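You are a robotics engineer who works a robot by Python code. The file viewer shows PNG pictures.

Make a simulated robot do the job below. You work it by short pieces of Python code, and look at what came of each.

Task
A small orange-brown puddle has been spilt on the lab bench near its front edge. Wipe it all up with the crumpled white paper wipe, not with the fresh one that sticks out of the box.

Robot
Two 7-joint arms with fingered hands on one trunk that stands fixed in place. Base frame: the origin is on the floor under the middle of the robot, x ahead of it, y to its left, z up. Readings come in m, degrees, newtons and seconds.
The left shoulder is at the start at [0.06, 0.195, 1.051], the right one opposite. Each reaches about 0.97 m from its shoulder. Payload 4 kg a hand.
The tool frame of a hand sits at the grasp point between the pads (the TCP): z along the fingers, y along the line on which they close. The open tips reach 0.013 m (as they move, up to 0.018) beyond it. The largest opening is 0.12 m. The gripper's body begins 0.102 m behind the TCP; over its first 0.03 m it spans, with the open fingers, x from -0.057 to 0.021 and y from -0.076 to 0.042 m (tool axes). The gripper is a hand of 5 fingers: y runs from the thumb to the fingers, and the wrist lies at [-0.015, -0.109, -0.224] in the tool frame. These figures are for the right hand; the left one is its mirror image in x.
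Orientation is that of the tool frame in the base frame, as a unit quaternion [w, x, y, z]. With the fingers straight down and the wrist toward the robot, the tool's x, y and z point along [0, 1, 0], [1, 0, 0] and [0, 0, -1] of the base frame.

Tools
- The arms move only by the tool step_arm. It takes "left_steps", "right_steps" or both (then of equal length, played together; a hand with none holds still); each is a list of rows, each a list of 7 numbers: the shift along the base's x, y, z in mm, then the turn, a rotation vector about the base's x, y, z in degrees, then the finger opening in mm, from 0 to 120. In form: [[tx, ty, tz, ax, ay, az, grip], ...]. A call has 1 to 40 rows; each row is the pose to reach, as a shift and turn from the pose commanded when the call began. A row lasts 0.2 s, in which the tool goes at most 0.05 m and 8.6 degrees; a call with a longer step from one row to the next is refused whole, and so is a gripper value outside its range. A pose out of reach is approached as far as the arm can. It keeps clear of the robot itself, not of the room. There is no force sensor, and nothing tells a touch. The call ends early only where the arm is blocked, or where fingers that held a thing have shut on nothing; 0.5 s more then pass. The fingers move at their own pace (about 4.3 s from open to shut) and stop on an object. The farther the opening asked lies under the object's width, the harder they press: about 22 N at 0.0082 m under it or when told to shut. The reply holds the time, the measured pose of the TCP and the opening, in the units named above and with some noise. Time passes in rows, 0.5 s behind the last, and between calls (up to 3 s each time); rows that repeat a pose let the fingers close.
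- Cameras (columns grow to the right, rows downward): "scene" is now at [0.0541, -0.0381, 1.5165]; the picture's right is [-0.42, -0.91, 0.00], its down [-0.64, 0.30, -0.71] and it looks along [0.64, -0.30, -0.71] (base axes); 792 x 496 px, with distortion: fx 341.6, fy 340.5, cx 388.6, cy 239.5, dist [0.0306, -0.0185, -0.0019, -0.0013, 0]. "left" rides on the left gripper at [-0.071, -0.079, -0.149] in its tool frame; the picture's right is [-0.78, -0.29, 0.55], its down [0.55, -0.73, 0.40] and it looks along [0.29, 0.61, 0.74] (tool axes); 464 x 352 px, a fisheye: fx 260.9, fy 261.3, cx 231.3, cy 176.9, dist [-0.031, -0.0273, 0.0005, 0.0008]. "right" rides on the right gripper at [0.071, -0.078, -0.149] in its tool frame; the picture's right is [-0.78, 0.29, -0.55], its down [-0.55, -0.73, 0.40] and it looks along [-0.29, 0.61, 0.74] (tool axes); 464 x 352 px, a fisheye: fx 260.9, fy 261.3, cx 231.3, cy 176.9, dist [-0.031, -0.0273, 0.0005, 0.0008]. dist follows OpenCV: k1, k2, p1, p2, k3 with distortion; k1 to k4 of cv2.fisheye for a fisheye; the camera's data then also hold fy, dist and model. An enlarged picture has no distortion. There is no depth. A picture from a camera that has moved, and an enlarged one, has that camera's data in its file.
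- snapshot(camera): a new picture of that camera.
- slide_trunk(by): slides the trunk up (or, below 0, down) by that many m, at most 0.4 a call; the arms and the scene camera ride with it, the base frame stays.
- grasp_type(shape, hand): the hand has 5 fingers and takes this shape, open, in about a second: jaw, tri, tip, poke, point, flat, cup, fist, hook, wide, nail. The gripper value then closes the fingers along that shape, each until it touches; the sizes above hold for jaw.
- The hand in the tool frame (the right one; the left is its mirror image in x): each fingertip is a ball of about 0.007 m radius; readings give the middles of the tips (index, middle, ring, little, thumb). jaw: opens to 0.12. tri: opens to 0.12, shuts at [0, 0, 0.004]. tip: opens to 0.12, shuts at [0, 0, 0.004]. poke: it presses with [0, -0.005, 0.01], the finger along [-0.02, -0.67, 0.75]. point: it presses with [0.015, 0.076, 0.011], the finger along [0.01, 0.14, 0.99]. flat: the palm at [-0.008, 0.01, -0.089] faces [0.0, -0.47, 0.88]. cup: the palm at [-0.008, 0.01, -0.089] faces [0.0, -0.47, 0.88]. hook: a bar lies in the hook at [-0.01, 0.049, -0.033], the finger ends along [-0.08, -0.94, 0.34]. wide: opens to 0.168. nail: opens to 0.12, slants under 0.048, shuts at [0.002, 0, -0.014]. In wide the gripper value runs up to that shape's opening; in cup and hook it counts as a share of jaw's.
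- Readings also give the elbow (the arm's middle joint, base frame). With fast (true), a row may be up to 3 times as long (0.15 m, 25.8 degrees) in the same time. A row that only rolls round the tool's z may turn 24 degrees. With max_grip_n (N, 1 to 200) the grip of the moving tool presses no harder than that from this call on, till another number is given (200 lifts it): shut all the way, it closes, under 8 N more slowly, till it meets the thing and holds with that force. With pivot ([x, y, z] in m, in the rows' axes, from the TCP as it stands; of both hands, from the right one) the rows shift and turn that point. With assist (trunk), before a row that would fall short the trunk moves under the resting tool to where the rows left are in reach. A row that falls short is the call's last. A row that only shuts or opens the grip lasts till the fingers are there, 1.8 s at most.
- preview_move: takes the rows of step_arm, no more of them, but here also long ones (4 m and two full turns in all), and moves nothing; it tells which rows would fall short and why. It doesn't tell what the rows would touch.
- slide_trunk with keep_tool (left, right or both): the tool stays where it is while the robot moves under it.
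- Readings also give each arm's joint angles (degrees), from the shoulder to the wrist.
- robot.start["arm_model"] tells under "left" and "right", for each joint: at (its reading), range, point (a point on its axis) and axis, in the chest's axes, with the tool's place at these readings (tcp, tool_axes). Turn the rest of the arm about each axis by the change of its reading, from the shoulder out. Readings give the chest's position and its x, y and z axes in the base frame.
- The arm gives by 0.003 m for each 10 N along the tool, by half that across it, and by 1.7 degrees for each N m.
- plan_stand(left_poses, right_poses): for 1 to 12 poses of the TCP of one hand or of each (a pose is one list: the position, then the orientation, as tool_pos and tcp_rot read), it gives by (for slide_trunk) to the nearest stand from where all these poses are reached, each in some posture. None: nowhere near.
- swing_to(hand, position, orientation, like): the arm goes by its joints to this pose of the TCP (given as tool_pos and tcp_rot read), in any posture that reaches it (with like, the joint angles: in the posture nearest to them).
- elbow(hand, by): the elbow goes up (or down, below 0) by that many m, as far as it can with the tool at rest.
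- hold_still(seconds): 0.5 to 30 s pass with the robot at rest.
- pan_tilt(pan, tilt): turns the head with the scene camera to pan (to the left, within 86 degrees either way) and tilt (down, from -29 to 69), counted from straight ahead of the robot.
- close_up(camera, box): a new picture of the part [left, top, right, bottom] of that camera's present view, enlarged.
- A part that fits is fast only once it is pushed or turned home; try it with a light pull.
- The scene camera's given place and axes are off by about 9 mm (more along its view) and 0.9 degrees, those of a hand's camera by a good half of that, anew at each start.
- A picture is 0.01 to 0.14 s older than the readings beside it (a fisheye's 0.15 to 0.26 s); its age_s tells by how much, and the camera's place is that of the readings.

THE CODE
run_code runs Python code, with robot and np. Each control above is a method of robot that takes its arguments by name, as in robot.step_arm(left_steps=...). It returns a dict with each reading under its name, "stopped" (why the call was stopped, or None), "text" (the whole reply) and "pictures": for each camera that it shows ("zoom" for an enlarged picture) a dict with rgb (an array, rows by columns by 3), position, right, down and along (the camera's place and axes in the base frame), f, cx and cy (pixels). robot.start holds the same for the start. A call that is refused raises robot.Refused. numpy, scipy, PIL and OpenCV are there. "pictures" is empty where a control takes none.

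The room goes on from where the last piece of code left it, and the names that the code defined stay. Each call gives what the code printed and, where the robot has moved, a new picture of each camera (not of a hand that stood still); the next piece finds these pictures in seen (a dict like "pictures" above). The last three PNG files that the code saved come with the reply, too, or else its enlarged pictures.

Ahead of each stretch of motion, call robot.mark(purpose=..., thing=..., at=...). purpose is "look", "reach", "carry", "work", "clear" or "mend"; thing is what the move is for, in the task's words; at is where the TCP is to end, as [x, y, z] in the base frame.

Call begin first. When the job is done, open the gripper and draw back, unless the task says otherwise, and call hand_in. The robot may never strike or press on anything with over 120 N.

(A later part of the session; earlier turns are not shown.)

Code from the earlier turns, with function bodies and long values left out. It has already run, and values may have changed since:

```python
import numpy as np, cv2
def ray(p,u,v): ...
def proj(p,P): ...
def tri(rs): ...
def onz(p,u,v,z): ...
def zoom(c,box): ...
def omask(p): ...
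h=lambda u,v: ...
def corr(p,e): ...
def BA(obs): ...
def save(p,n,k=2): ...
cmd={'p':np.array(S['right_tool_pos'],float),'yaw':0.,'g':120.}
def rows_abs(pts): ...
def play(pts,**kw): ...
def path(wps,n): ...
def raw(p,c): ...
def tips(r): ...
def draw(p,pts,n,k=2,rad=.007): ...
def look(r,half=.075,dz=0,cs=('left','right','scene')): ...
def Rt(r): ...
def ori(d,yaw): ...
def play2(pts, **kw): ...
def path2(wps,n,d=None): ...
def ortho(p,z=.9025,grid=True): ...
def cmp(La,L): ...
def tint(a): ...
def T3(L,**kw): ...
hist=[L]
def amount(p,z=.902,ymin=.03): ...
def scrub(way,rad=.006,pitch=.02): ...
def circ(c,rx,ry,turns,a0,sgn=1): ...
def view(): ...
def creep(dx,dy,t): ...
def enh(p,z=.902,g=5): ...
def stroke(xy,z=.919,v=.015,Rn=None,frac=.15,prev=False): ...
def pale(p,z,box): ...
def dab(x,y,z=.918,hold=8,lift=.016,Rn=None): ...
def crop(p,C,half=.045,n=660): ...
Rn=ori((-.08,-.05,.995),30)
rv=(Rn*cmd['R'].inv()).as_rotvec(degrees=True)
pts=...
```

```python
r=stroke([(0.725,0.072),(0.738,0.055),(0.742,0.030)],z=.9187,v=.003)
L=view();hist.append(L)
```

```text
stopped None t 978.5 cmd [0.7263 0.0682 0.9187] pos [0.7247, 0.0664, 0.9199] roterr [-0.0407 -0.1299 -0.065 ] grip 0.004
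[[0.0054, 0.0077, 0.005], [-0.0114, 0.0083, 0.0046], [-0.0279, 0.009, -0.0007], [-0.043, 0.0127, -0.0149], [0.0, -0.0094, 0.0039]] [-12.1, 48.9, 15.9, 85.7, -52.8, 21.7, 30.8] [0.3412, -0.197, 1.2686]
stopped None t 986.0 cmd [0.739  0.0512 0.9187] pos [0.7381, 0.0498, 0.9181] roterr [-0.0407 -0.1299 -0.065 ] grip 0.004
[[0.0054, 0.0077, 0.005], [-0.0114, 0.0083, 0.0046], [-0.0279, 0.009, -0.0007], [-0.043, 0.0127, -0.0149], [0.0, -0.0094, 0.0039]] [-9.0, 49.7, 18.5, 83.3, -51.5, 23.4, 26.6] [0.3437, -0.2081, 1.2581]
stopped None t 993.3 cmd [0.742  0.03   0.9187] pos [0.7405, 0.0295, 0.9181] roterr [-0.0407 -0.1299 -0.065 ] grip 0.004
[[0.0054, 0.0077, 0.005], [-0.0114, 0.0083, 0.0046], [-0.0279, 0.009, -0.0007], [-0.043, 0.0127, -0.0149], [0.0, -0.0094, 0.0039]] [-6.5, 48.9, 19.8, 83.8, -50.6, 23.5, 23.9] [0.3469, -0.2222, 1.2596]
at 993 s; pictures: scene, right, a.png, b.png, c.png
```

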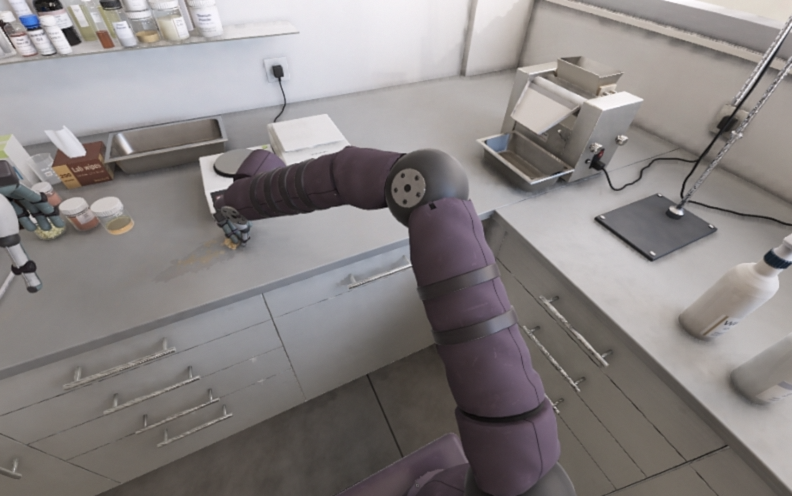

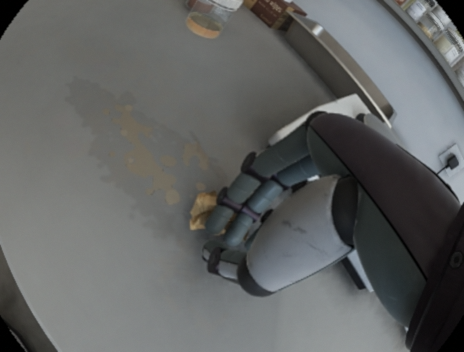

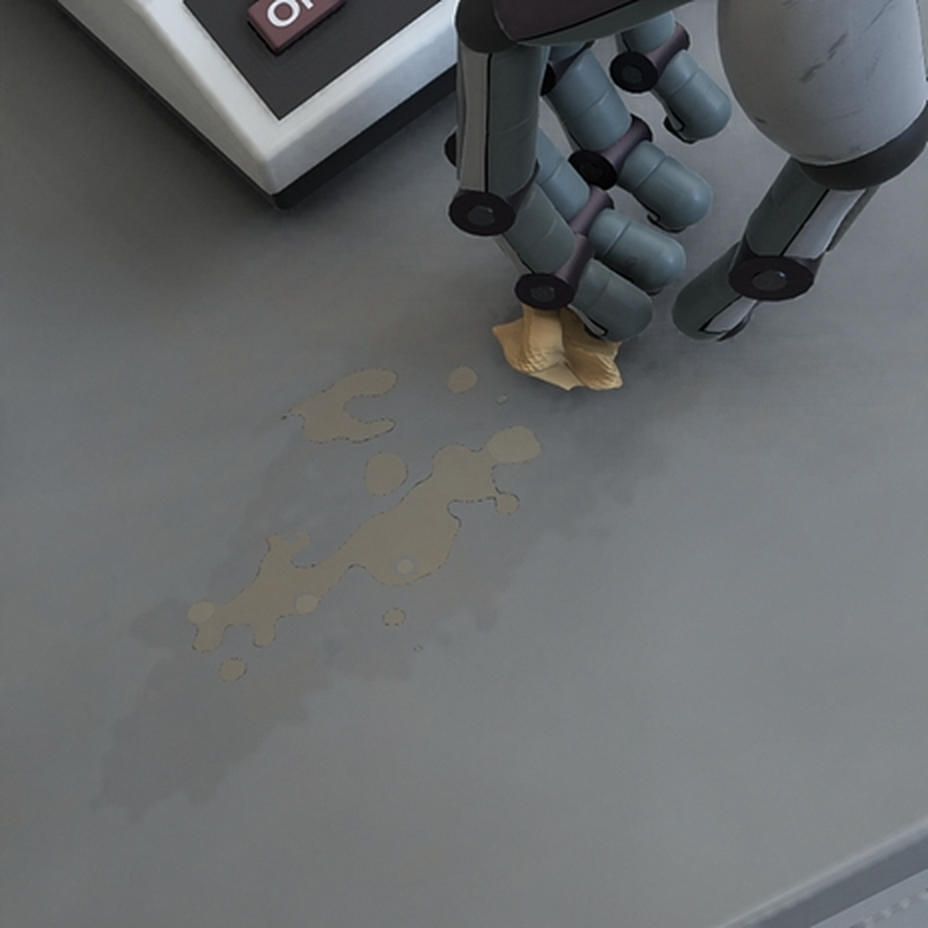

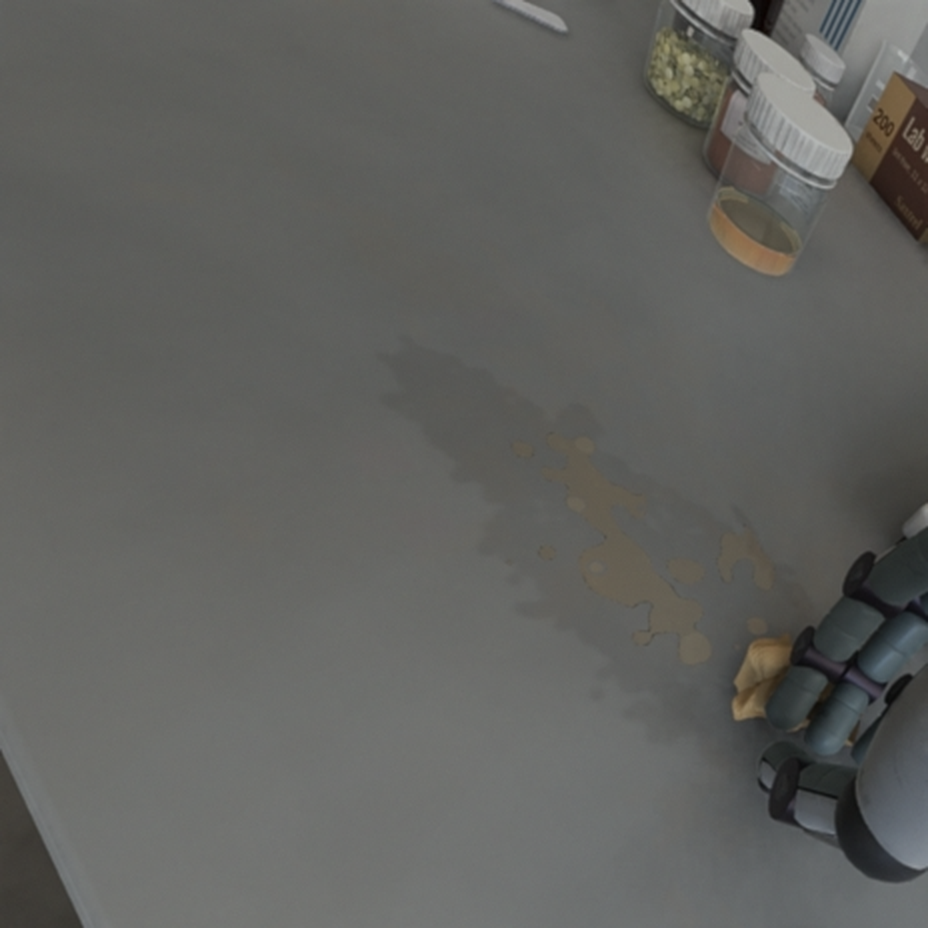

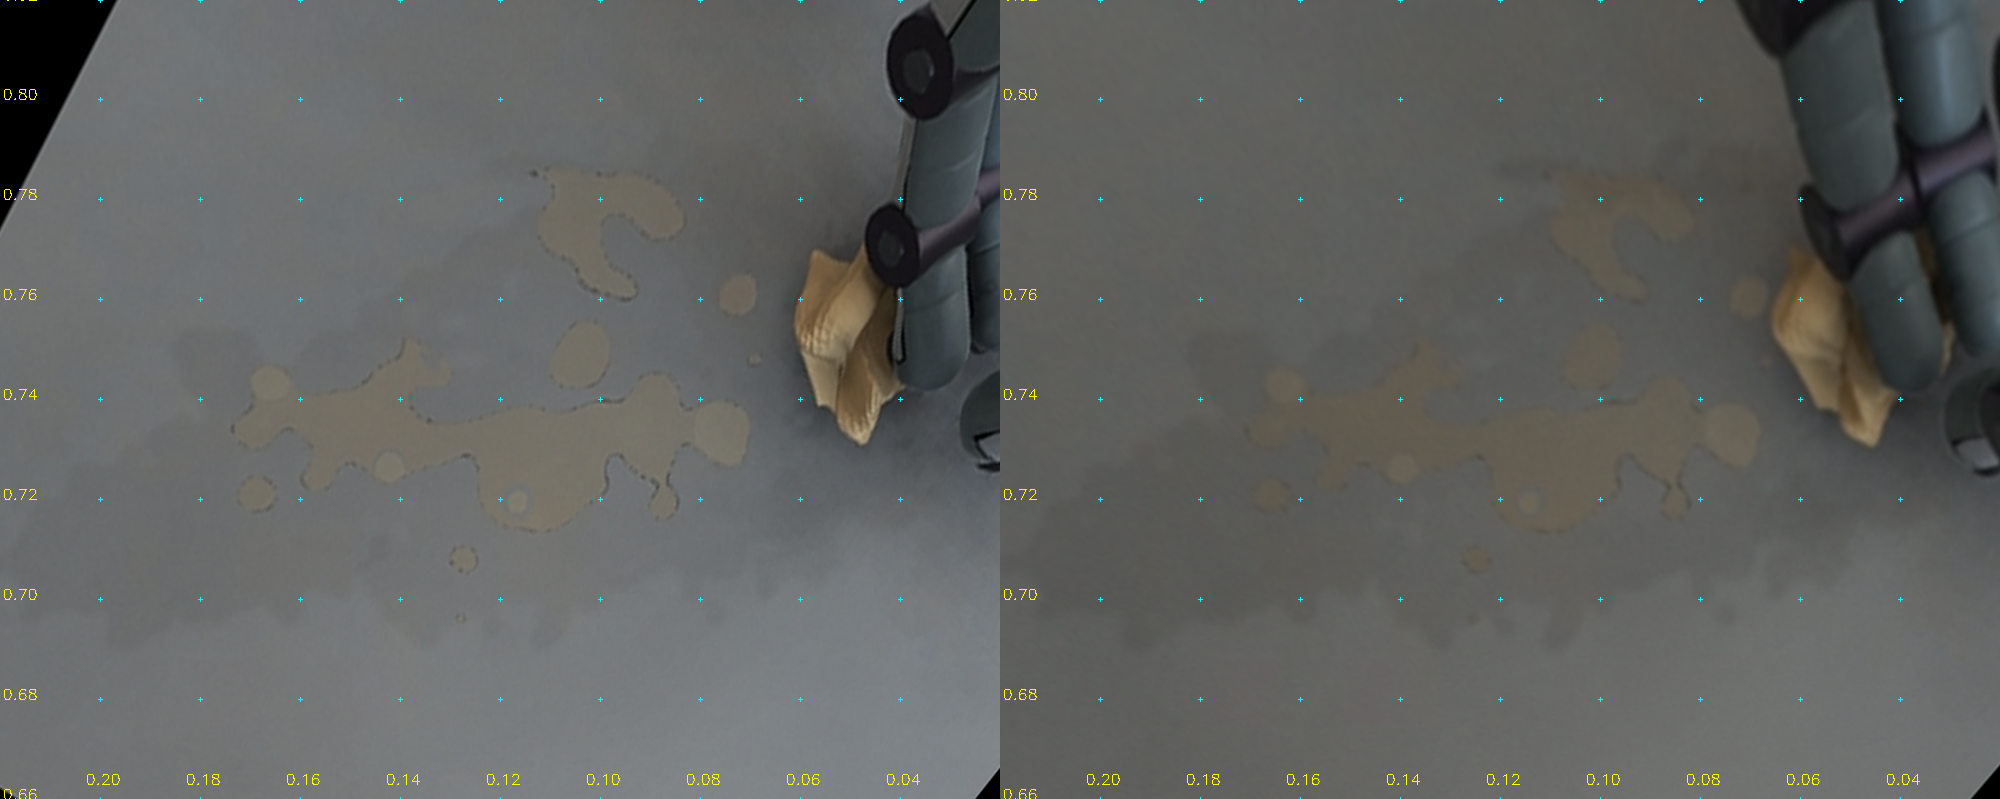

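```python
r=stroke([(0.742,0.0),(0.742,-0.045)],z=.9187,v=.012)
Lq=look([.745,.04,.903],half=.085)
```

```text
stopped None t 1000.6 cmd [ 0.742  -0.045   0.9187] pos [0.7415, -0.0476, 0.9197] roterr [-0.0407 -0.1299 -0.065 ] grip 0.004
[[0.0054, 0.0077, 0.005], [-0.0114, 0.0083, 0.0046], [-0.0279, 0.009, -0.0007], [-0.043, 0.0127, -0.0149], [0.0, -0.0094, 0.0039]] [3.4, 45.1, 24.7, 86.8, -46.7, 23.9, 14.2] [0.3324, -0.2717, 1.2614]
at 1001 s; pictures: scene, right, a.png, b.png, c.png
```

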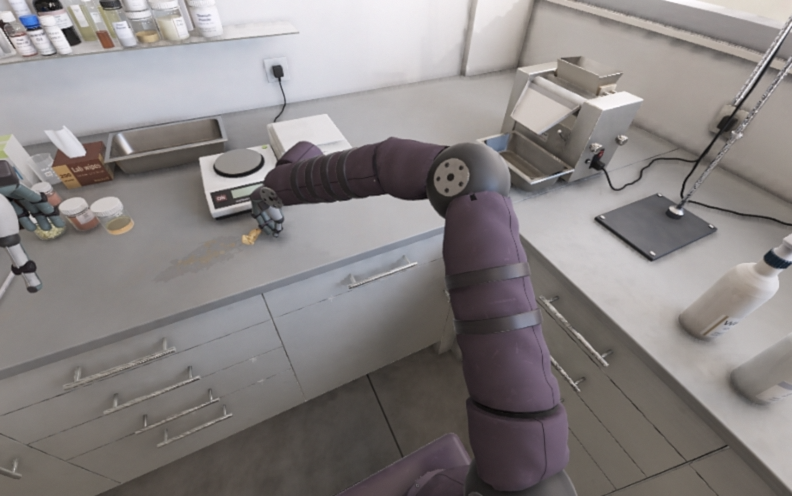

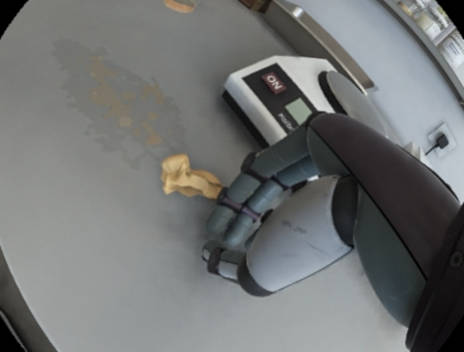

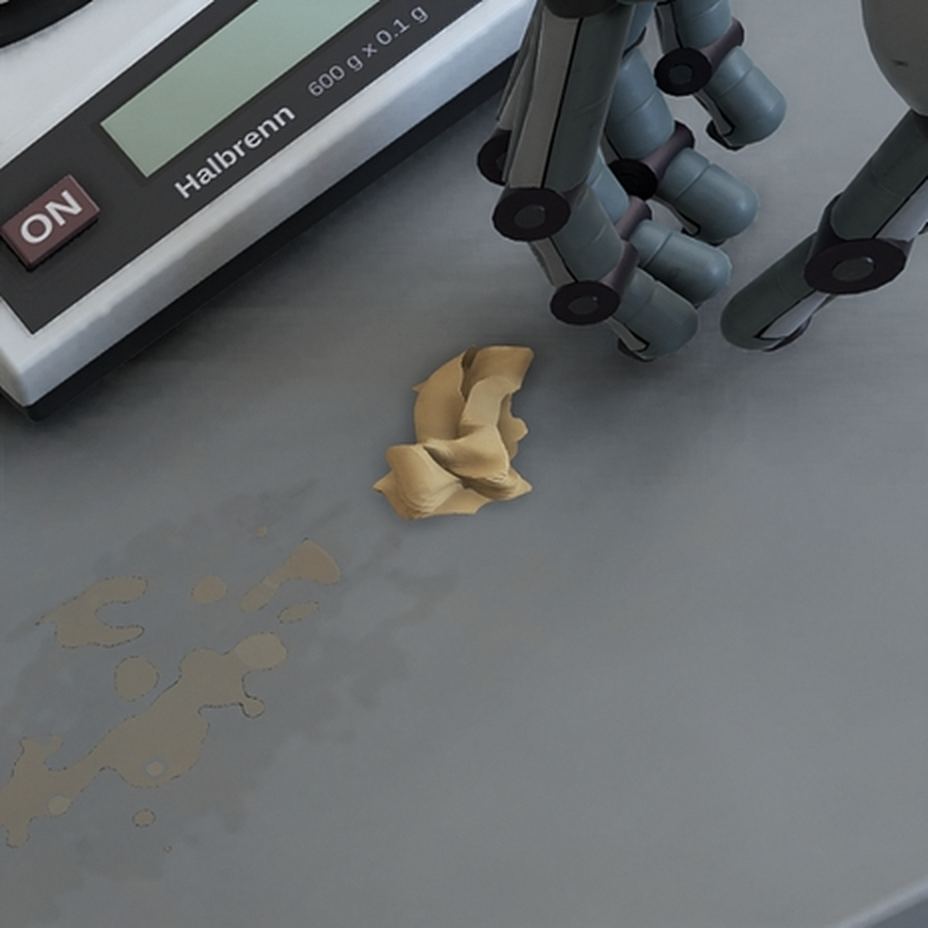

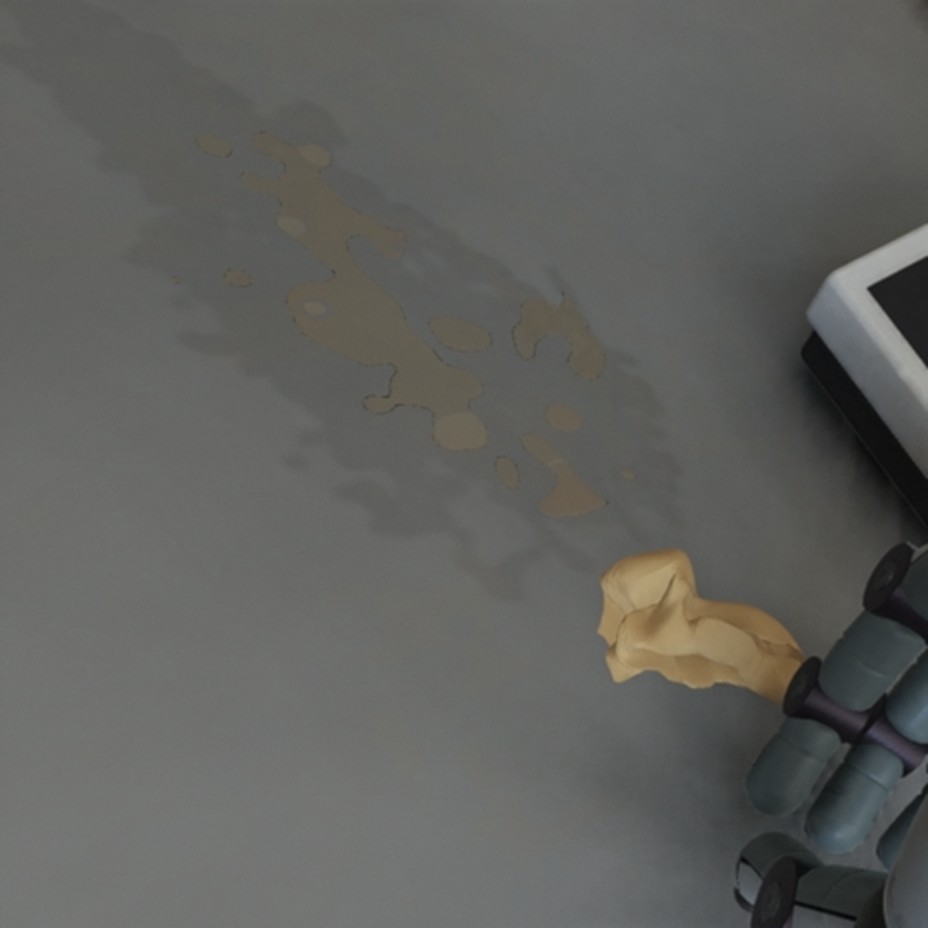

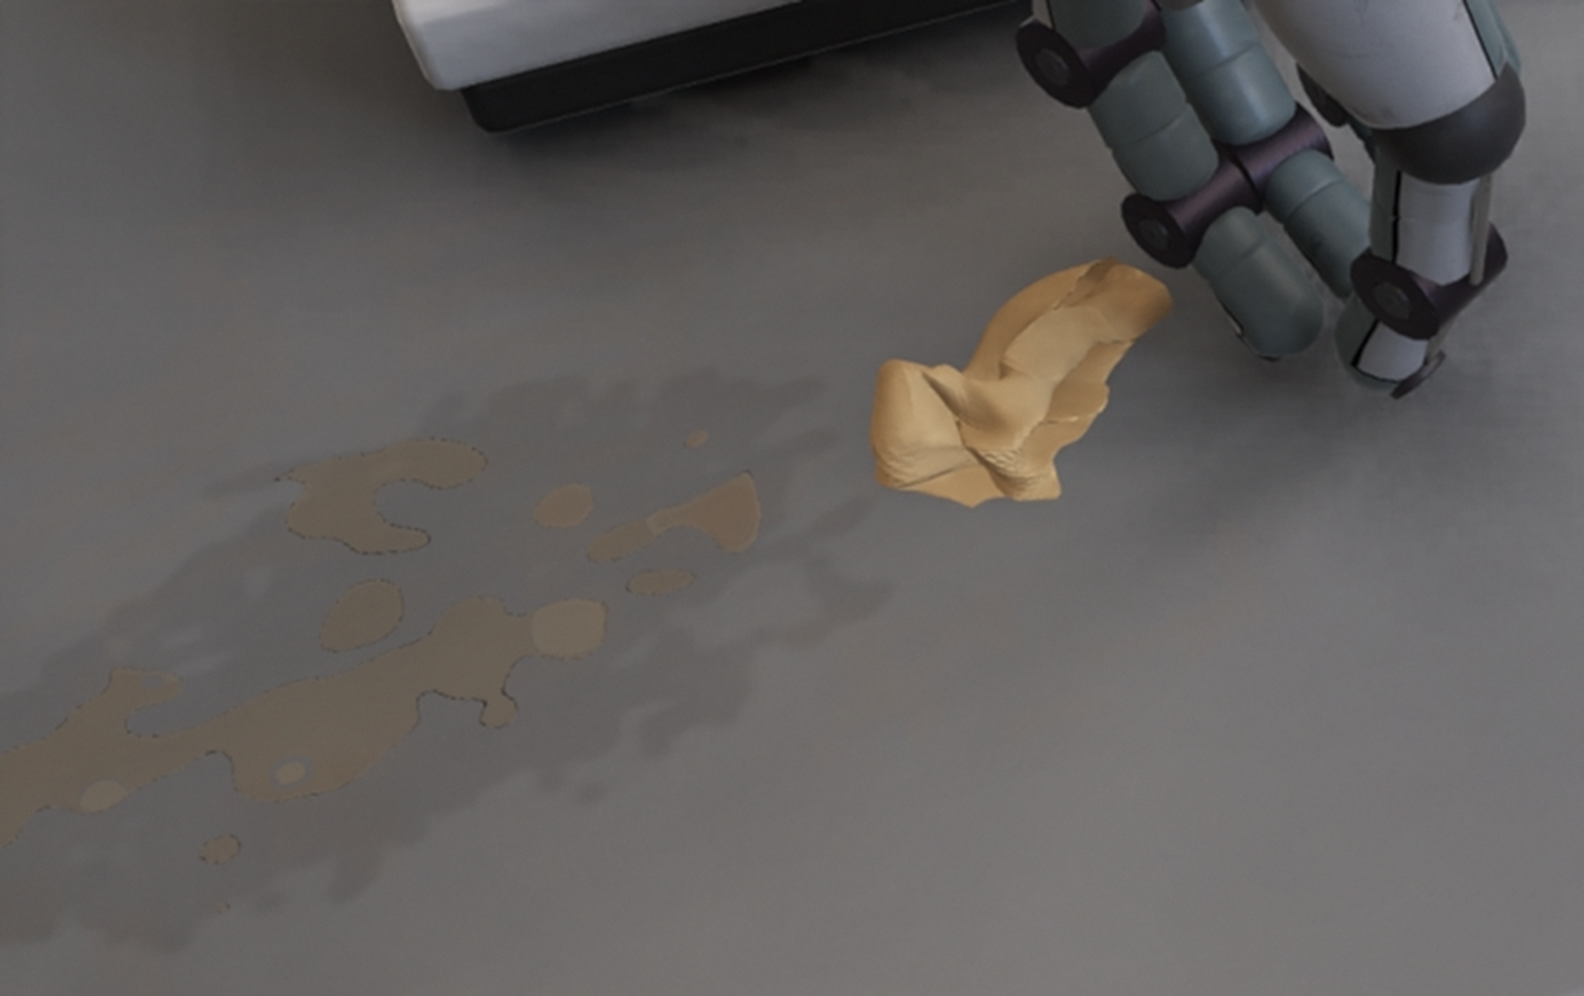

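```python
def ortho2(p,z,x0,x1,y0,y1,px=8000):
    xs=x1-(np.arange(int(round((x1-x0)*px)))+.5)/px;ys=y1-(np.arange(int(round((y1-y0)*px)))+.5)/px
    XX,YY=np.meshgrid(xs,ys,indexing='ij');uv=proj(p,np.stack([XX.ravel(),YY.ravel(),np.full(XX.size,z)],1)).reshape(*XX.shape,2).astype(np.float32)
    a=cv2.remap(p['rgb'],uv[...,0],uv[...,1],cv2.INTER_CUBIC)
    for x in np.arange(x0,x1+1e-6,.01):
        cv2.putText(a,'%.2f'%x,(2,int((x1-x)*px)),0,.45,(255,255,0),1)
        for y in np.arange(y0,y1,.01): cv2.drawMarker(a,(int((y1-y)*px),int((x1-x)*px)),(0,255,255),0,5)
    for y in np.arange(y0,y1,.01): cv2.putText(a,'%.2f'%y,(int((y1-y)*px)-15,a.shape[0]-15),0,.45,(255,255,0),1)
    return a
Lf=look([.762,.0,.908],half=.045)
save(np.hstack([ortho2(Lf[c],.906,.72,.80,-.04,.04) for c in Lf]),'c',1)
```

```text
at 1001 s; pictures: a.png, b.png, c.png
```

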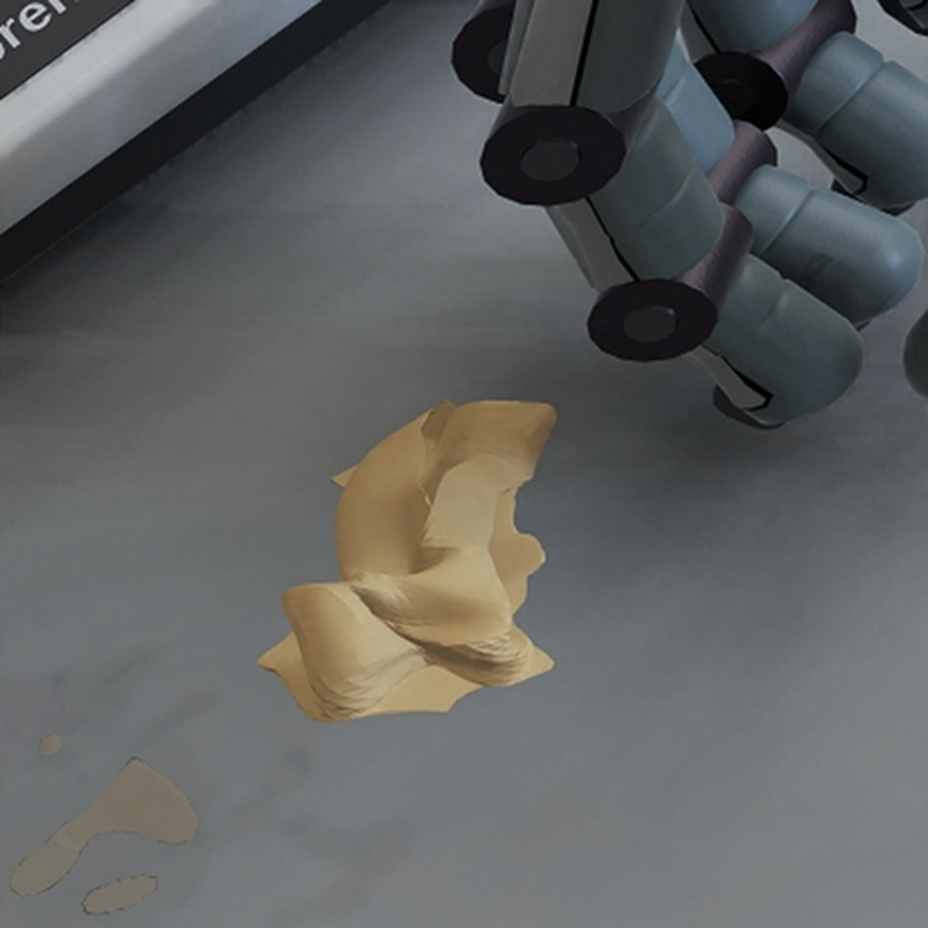

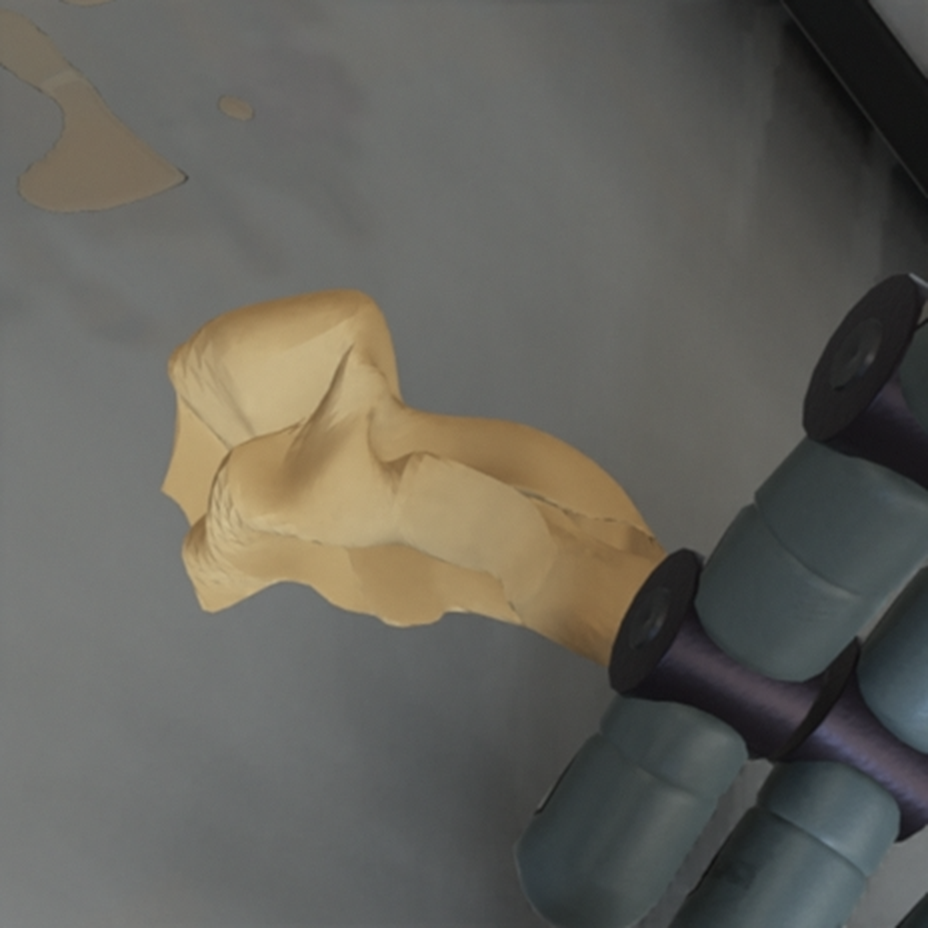

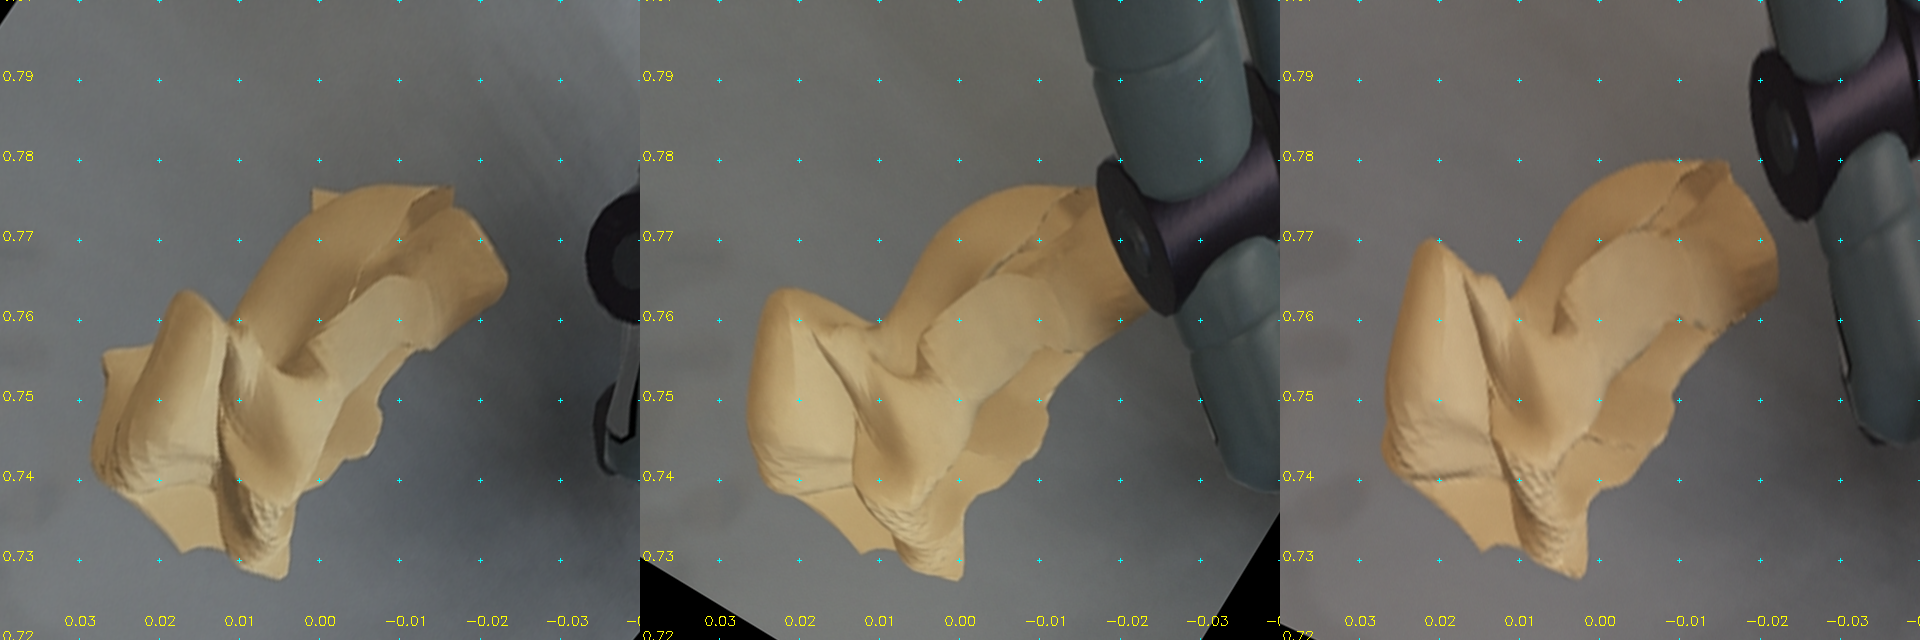

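```python
robot.mark(purpose='mend',thing='crumpled white paper wipe',at=[.749,.006,.9155])
pts=path2([[.743,-.036,.938,0,0,0,2],[.748,-.003,.943,0,0,0,2],[.749,.006,.933,0,0,0,2],[.749,.006,.9155,0,0,0,2]],18,d=[0,.025,.06,.08,.12])
r=play2(pts)
Lf=look([.755,.01,.908],half=.05,cs=('left','right'))
```

```text
stopped None t 1004.5 cmd [0.749  0.006  0.9155] pos [0.7481, 0.0046, 0.9162] roterr [-0.0407 -0.1299 -0.065 ] grip 0.004
[[0.0054, 0.0077, 0.005], [-0.0114, 0.0083, 0.0046], [-0.0279, 0.009, -0.0007], [-0.043, 0.0127, -0.0149], [0.0, -0.0094, 0.0039]] [-3.7, 48.7, 20.9, 83.1, -48.3, 23.9, 19.4] [0.3495, -0.2347, 1.2558]
at 1005 s; pictures: scene, right, a.png, b.png
```

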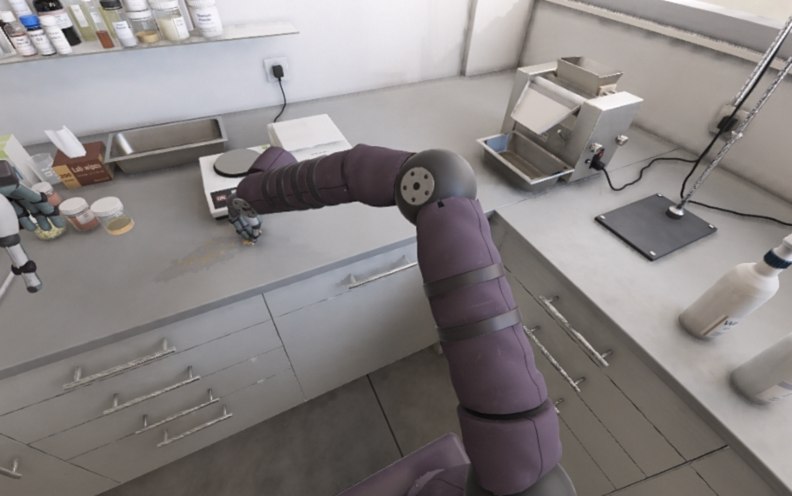

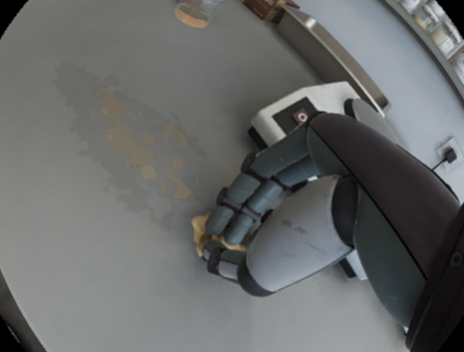

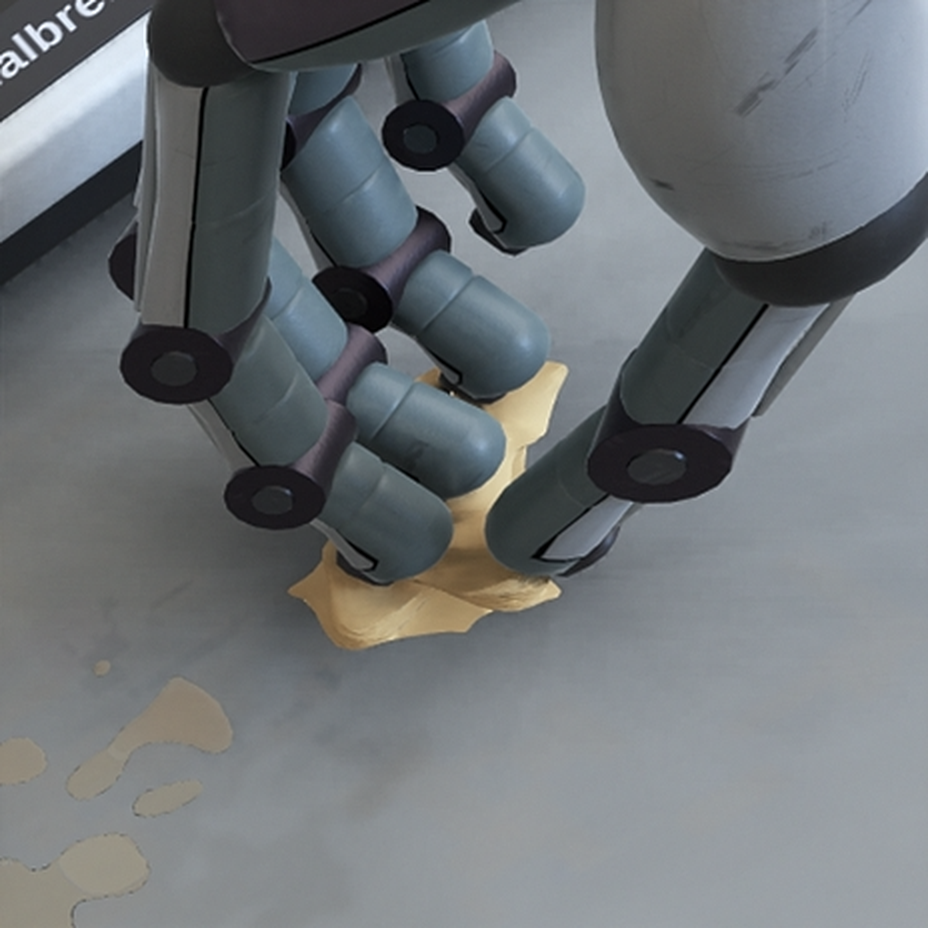

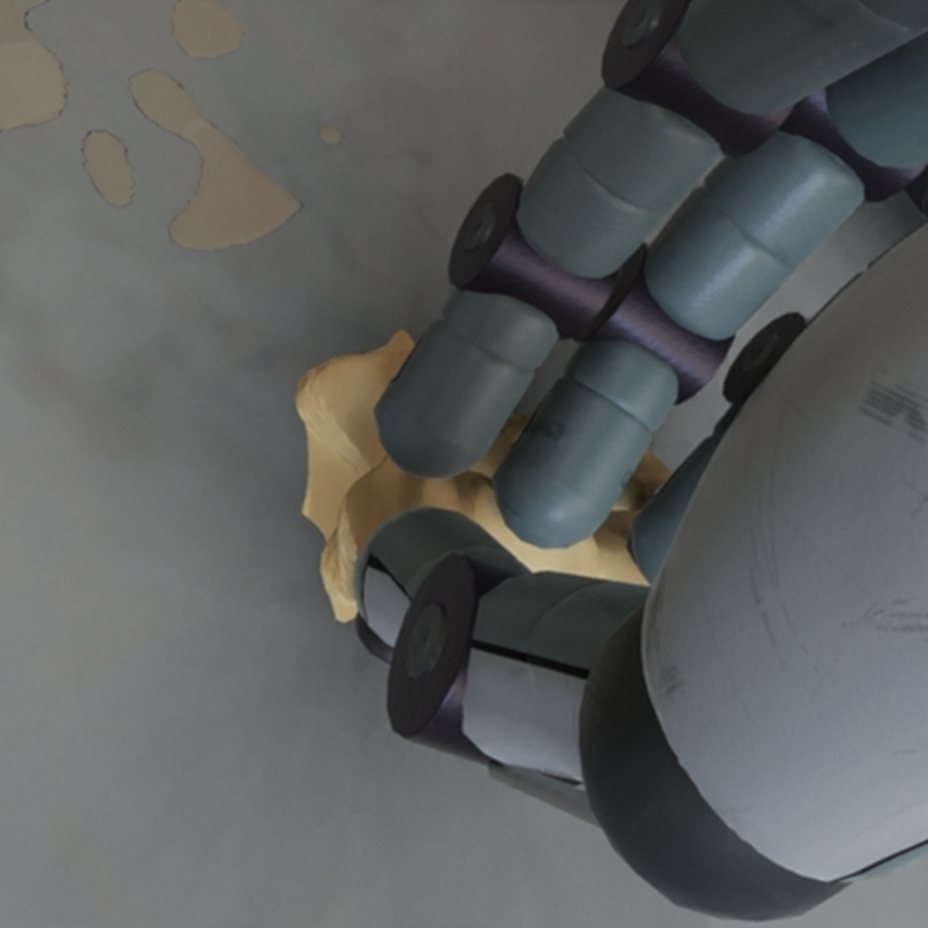

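```python
r=stroke([(0.749,0.012),(0.750,0.05),(0.767,0.088),(0.766,0.108),(0.745,0.135)],z=.915,v=.007)
L=view();hist.append(L)
Lq=look([.755,.03,.903],half=.06,cs=('right',))
```

```text
stopped None t 1011.8 cmd [0.7504 0.0529 0.915 ] pos [0.7501, 0.0517, 0.9155] roterr [-0.0407 -0.1299 -0.065 ] grip 0.0038
[[0.0054, 0.0077, 0.005], [-0.0113, 0.0083, 0.0052], [-0.0279, 0.009, -0.0007], [-0.043, 0.0127, -0.0149], [0.0, -0.0094, 0.0039]] [-8.3, 52.2, 20.0, 79.6, -51.7, 25.0, 25.1] [0.3569, -0.2058, 1.2475]
stopped None t 1018.9 cmd [0.7668 0.0963 0.915 ] pos [0.7657, 0.0948, 0.9143] roterr [-0.0958 -0.2218 -0.2262] grip 0.0038
[[0.0054, 0.0077, 0.005], [-0.0113, 0.0083, 0.0052], [-0.0279, 0.009, -0.0007], [-0.043, 0.0127, -0.0149], [0.0, -0.0094, 0.0039]] [-12.1, 58.4, 20.9, 70.2, -51.8, 29.0, 25.1] [0.3699, -0.1709, 1.2252]
stopped None t 1026.1 cmd [0.745 0.135 0.915] pos [0.7426, 0.1353, 0.9147] roterr [-0.1399 -0.0727 -0.0625] grip 0.0037
[[0.0054, 0.0077, 0.005], [-0.0113, 0.0083, 0.0052], [-0.0279, 0.009, -0.0007], [-0.043, 0.0127, -0.0149], [0.0002, -0.0107, 0.0031]] [-17.8, 57.8, 16.4, 73.3, -52.7, 26.7, 31.9] [0.3588, -0.1478, 1.2364]
at 1026 s; pictures: scene, right, b.png, c.png, a.png
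```

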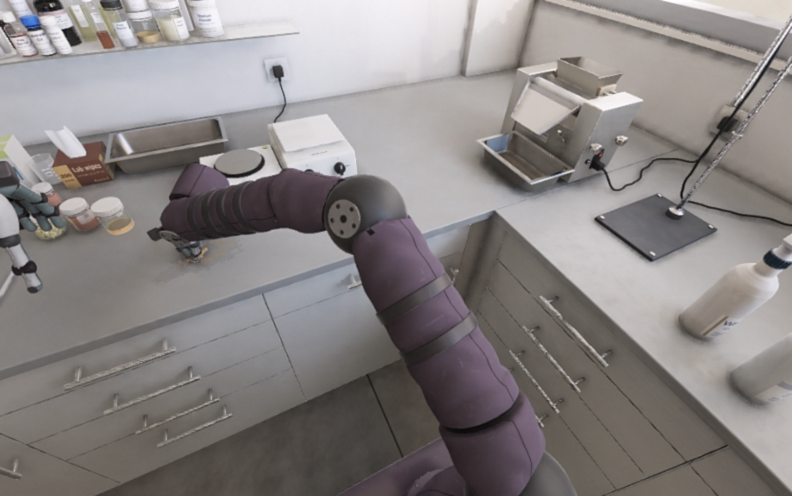

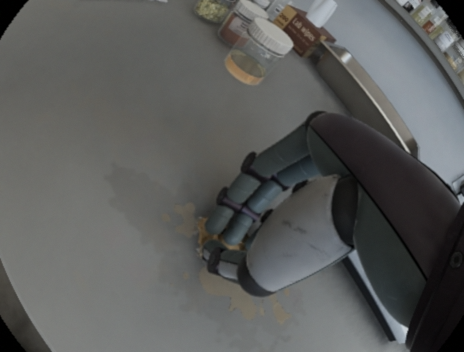

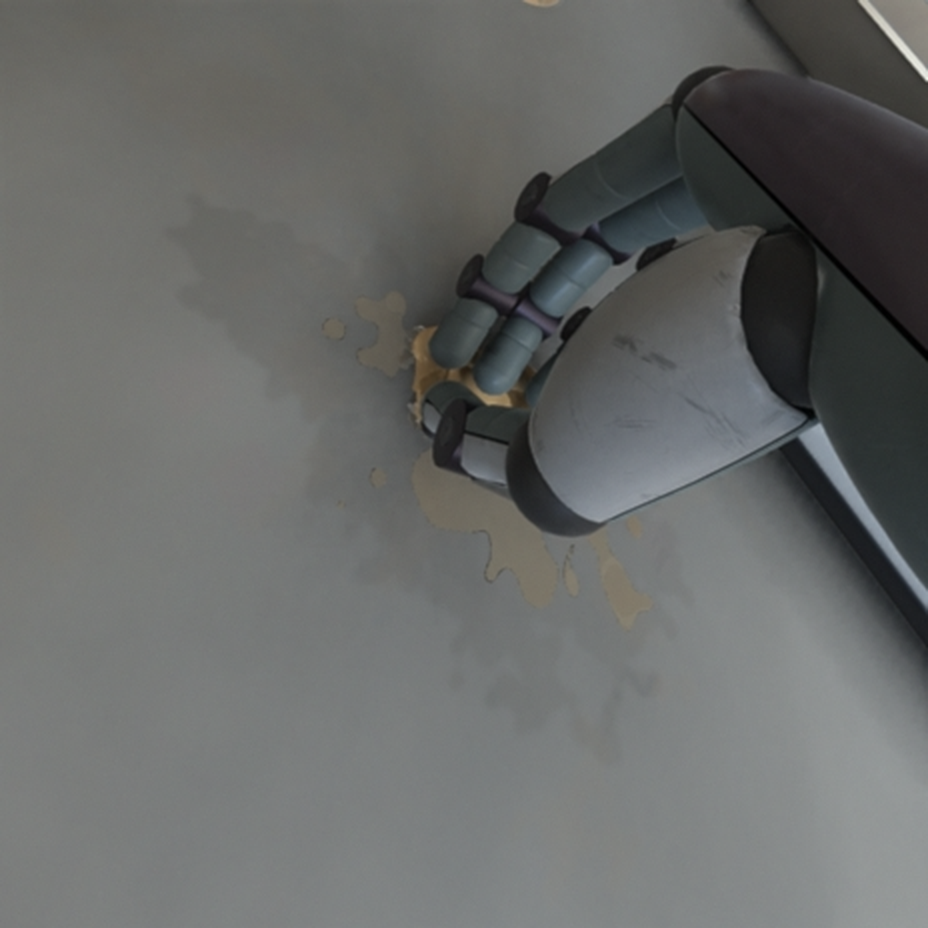

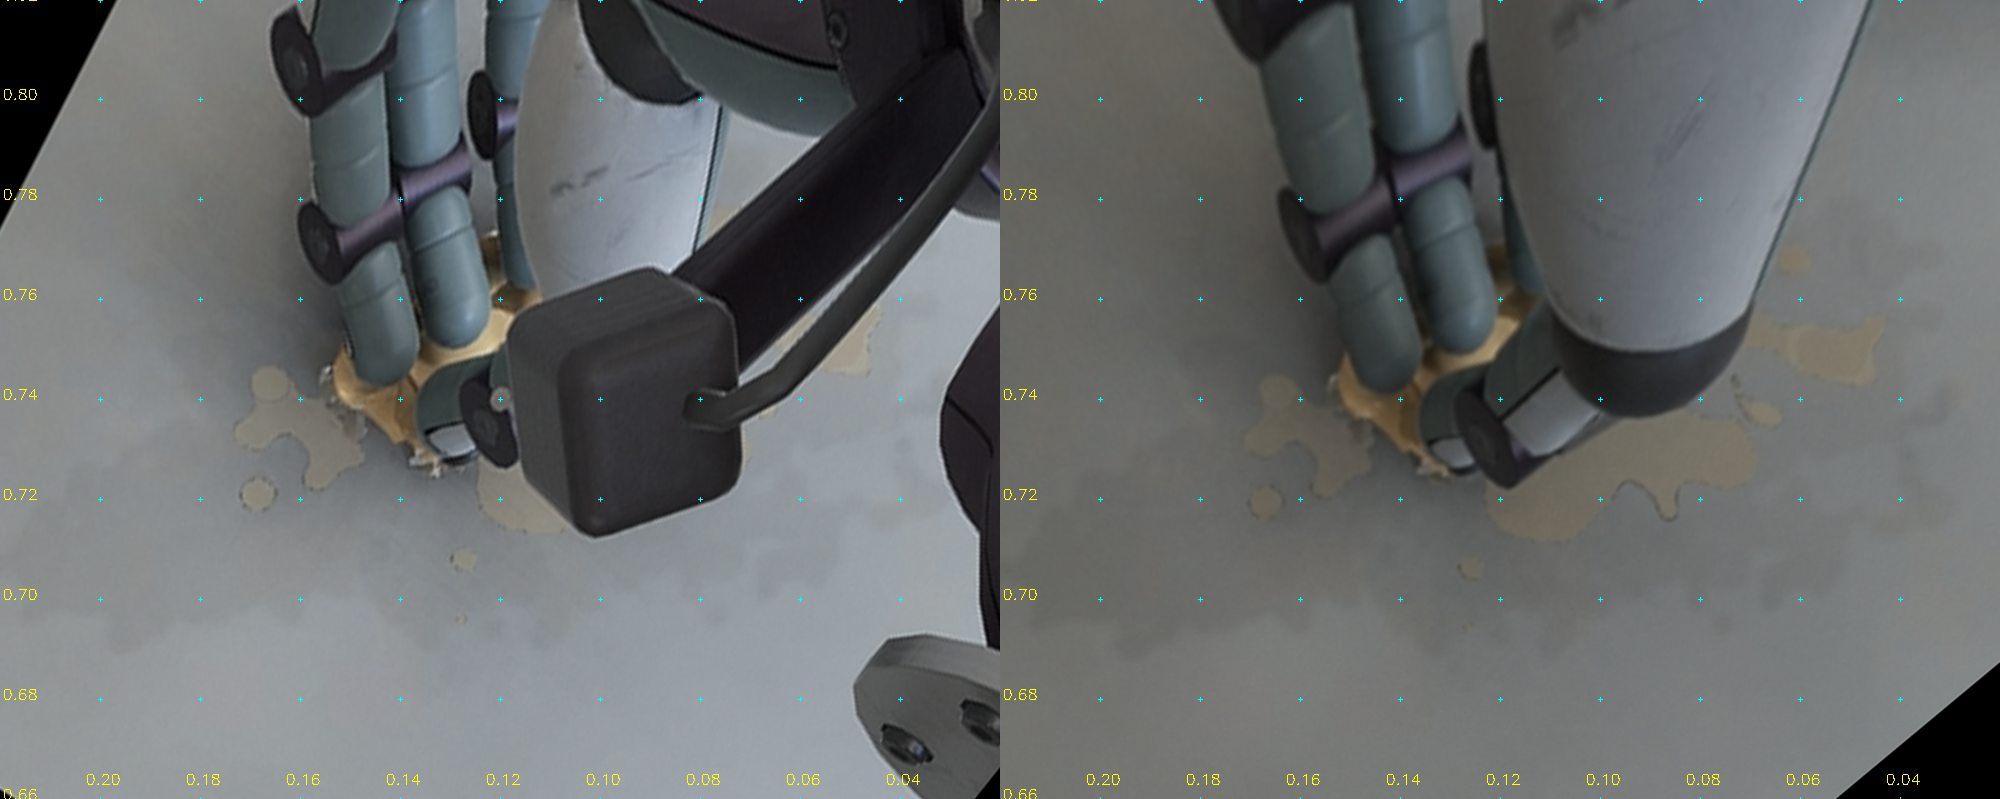

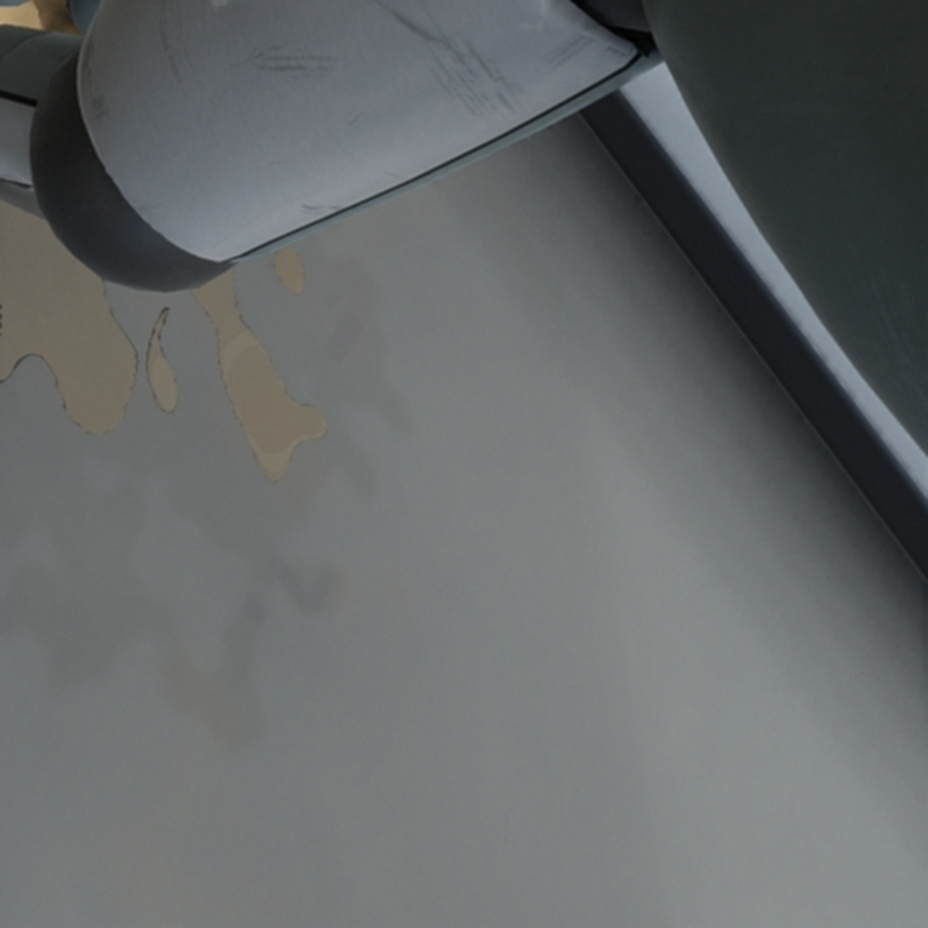

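```python
r=stroke([(0.742,0.140),(0.732,0.158),(0.724,0.160),(0.724,0.14),(0.724,0.10),(0.726,0.07),(0.726,0.02)],z=.912,v=.008)
L=view();hist.append(L)
```

```text
stopped None t 1034.1 cmd [0.724  0.1369 0.912 ] pos [0.7233, 0.1383, 0.9142] roterr [ 0.0165 -0.0308 -0.0602] grip 0.0032
[[0.0054, 0.0077, 0.005], [-0.0109, 0.0093, 0.0048], [-0.0279, 0.009, -0.0007], [-0.043, 0.0127, -0.0149], [-0.0003, -0.0101, 0.0032]] [-19.1, 55.0, 14.1, 79.2, -54.7, 23.6, 36.7] [0.3492, -0.1472, 1.2519]
stopped None t 1042.2 cmd [0.7257 0.0773 0.912 ] pos [0.7246, 0.0783, 0.9149] roterr [ 0.019  -0.0356  0.0389] grip 0.0031
[[0.0054, 0.0077, 0.005], [-0.011, 0.0081, 0.0047], [-0.0279, 0.009, -0.0007], [-0.043, 0.0127, -0.0149], [-0.0005, -0.0094, 0.0041]] [-13.5, 50.1, 14.9, 85.1, -53.1, 21.1, 31.9] [0.3459, -0.1894, 1.2661]
stopped None t 1049.7 cmd [0.726 0.02  0.912] pos [0.7253, 0.0204, 0.9139] roterr [0.0763 0.0635 0.0437] grip 0.0029
[[0.0054, 0.0077, 0.005], [-0.011, 0.0081, 0.0047], [-0.0279, 0.009, -0.0007], [-0.043, 0.0127, -0.0149], [-0.0005, -0.0094, 0.0041]] [-6.6, 46.4, 17.6, 88.8, -50.9, 20.2, 25.6] [0.3369, -0.2277, 1.2708]
at 1050 s; pictures: scene, right, a.png, b.png, c.png
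```

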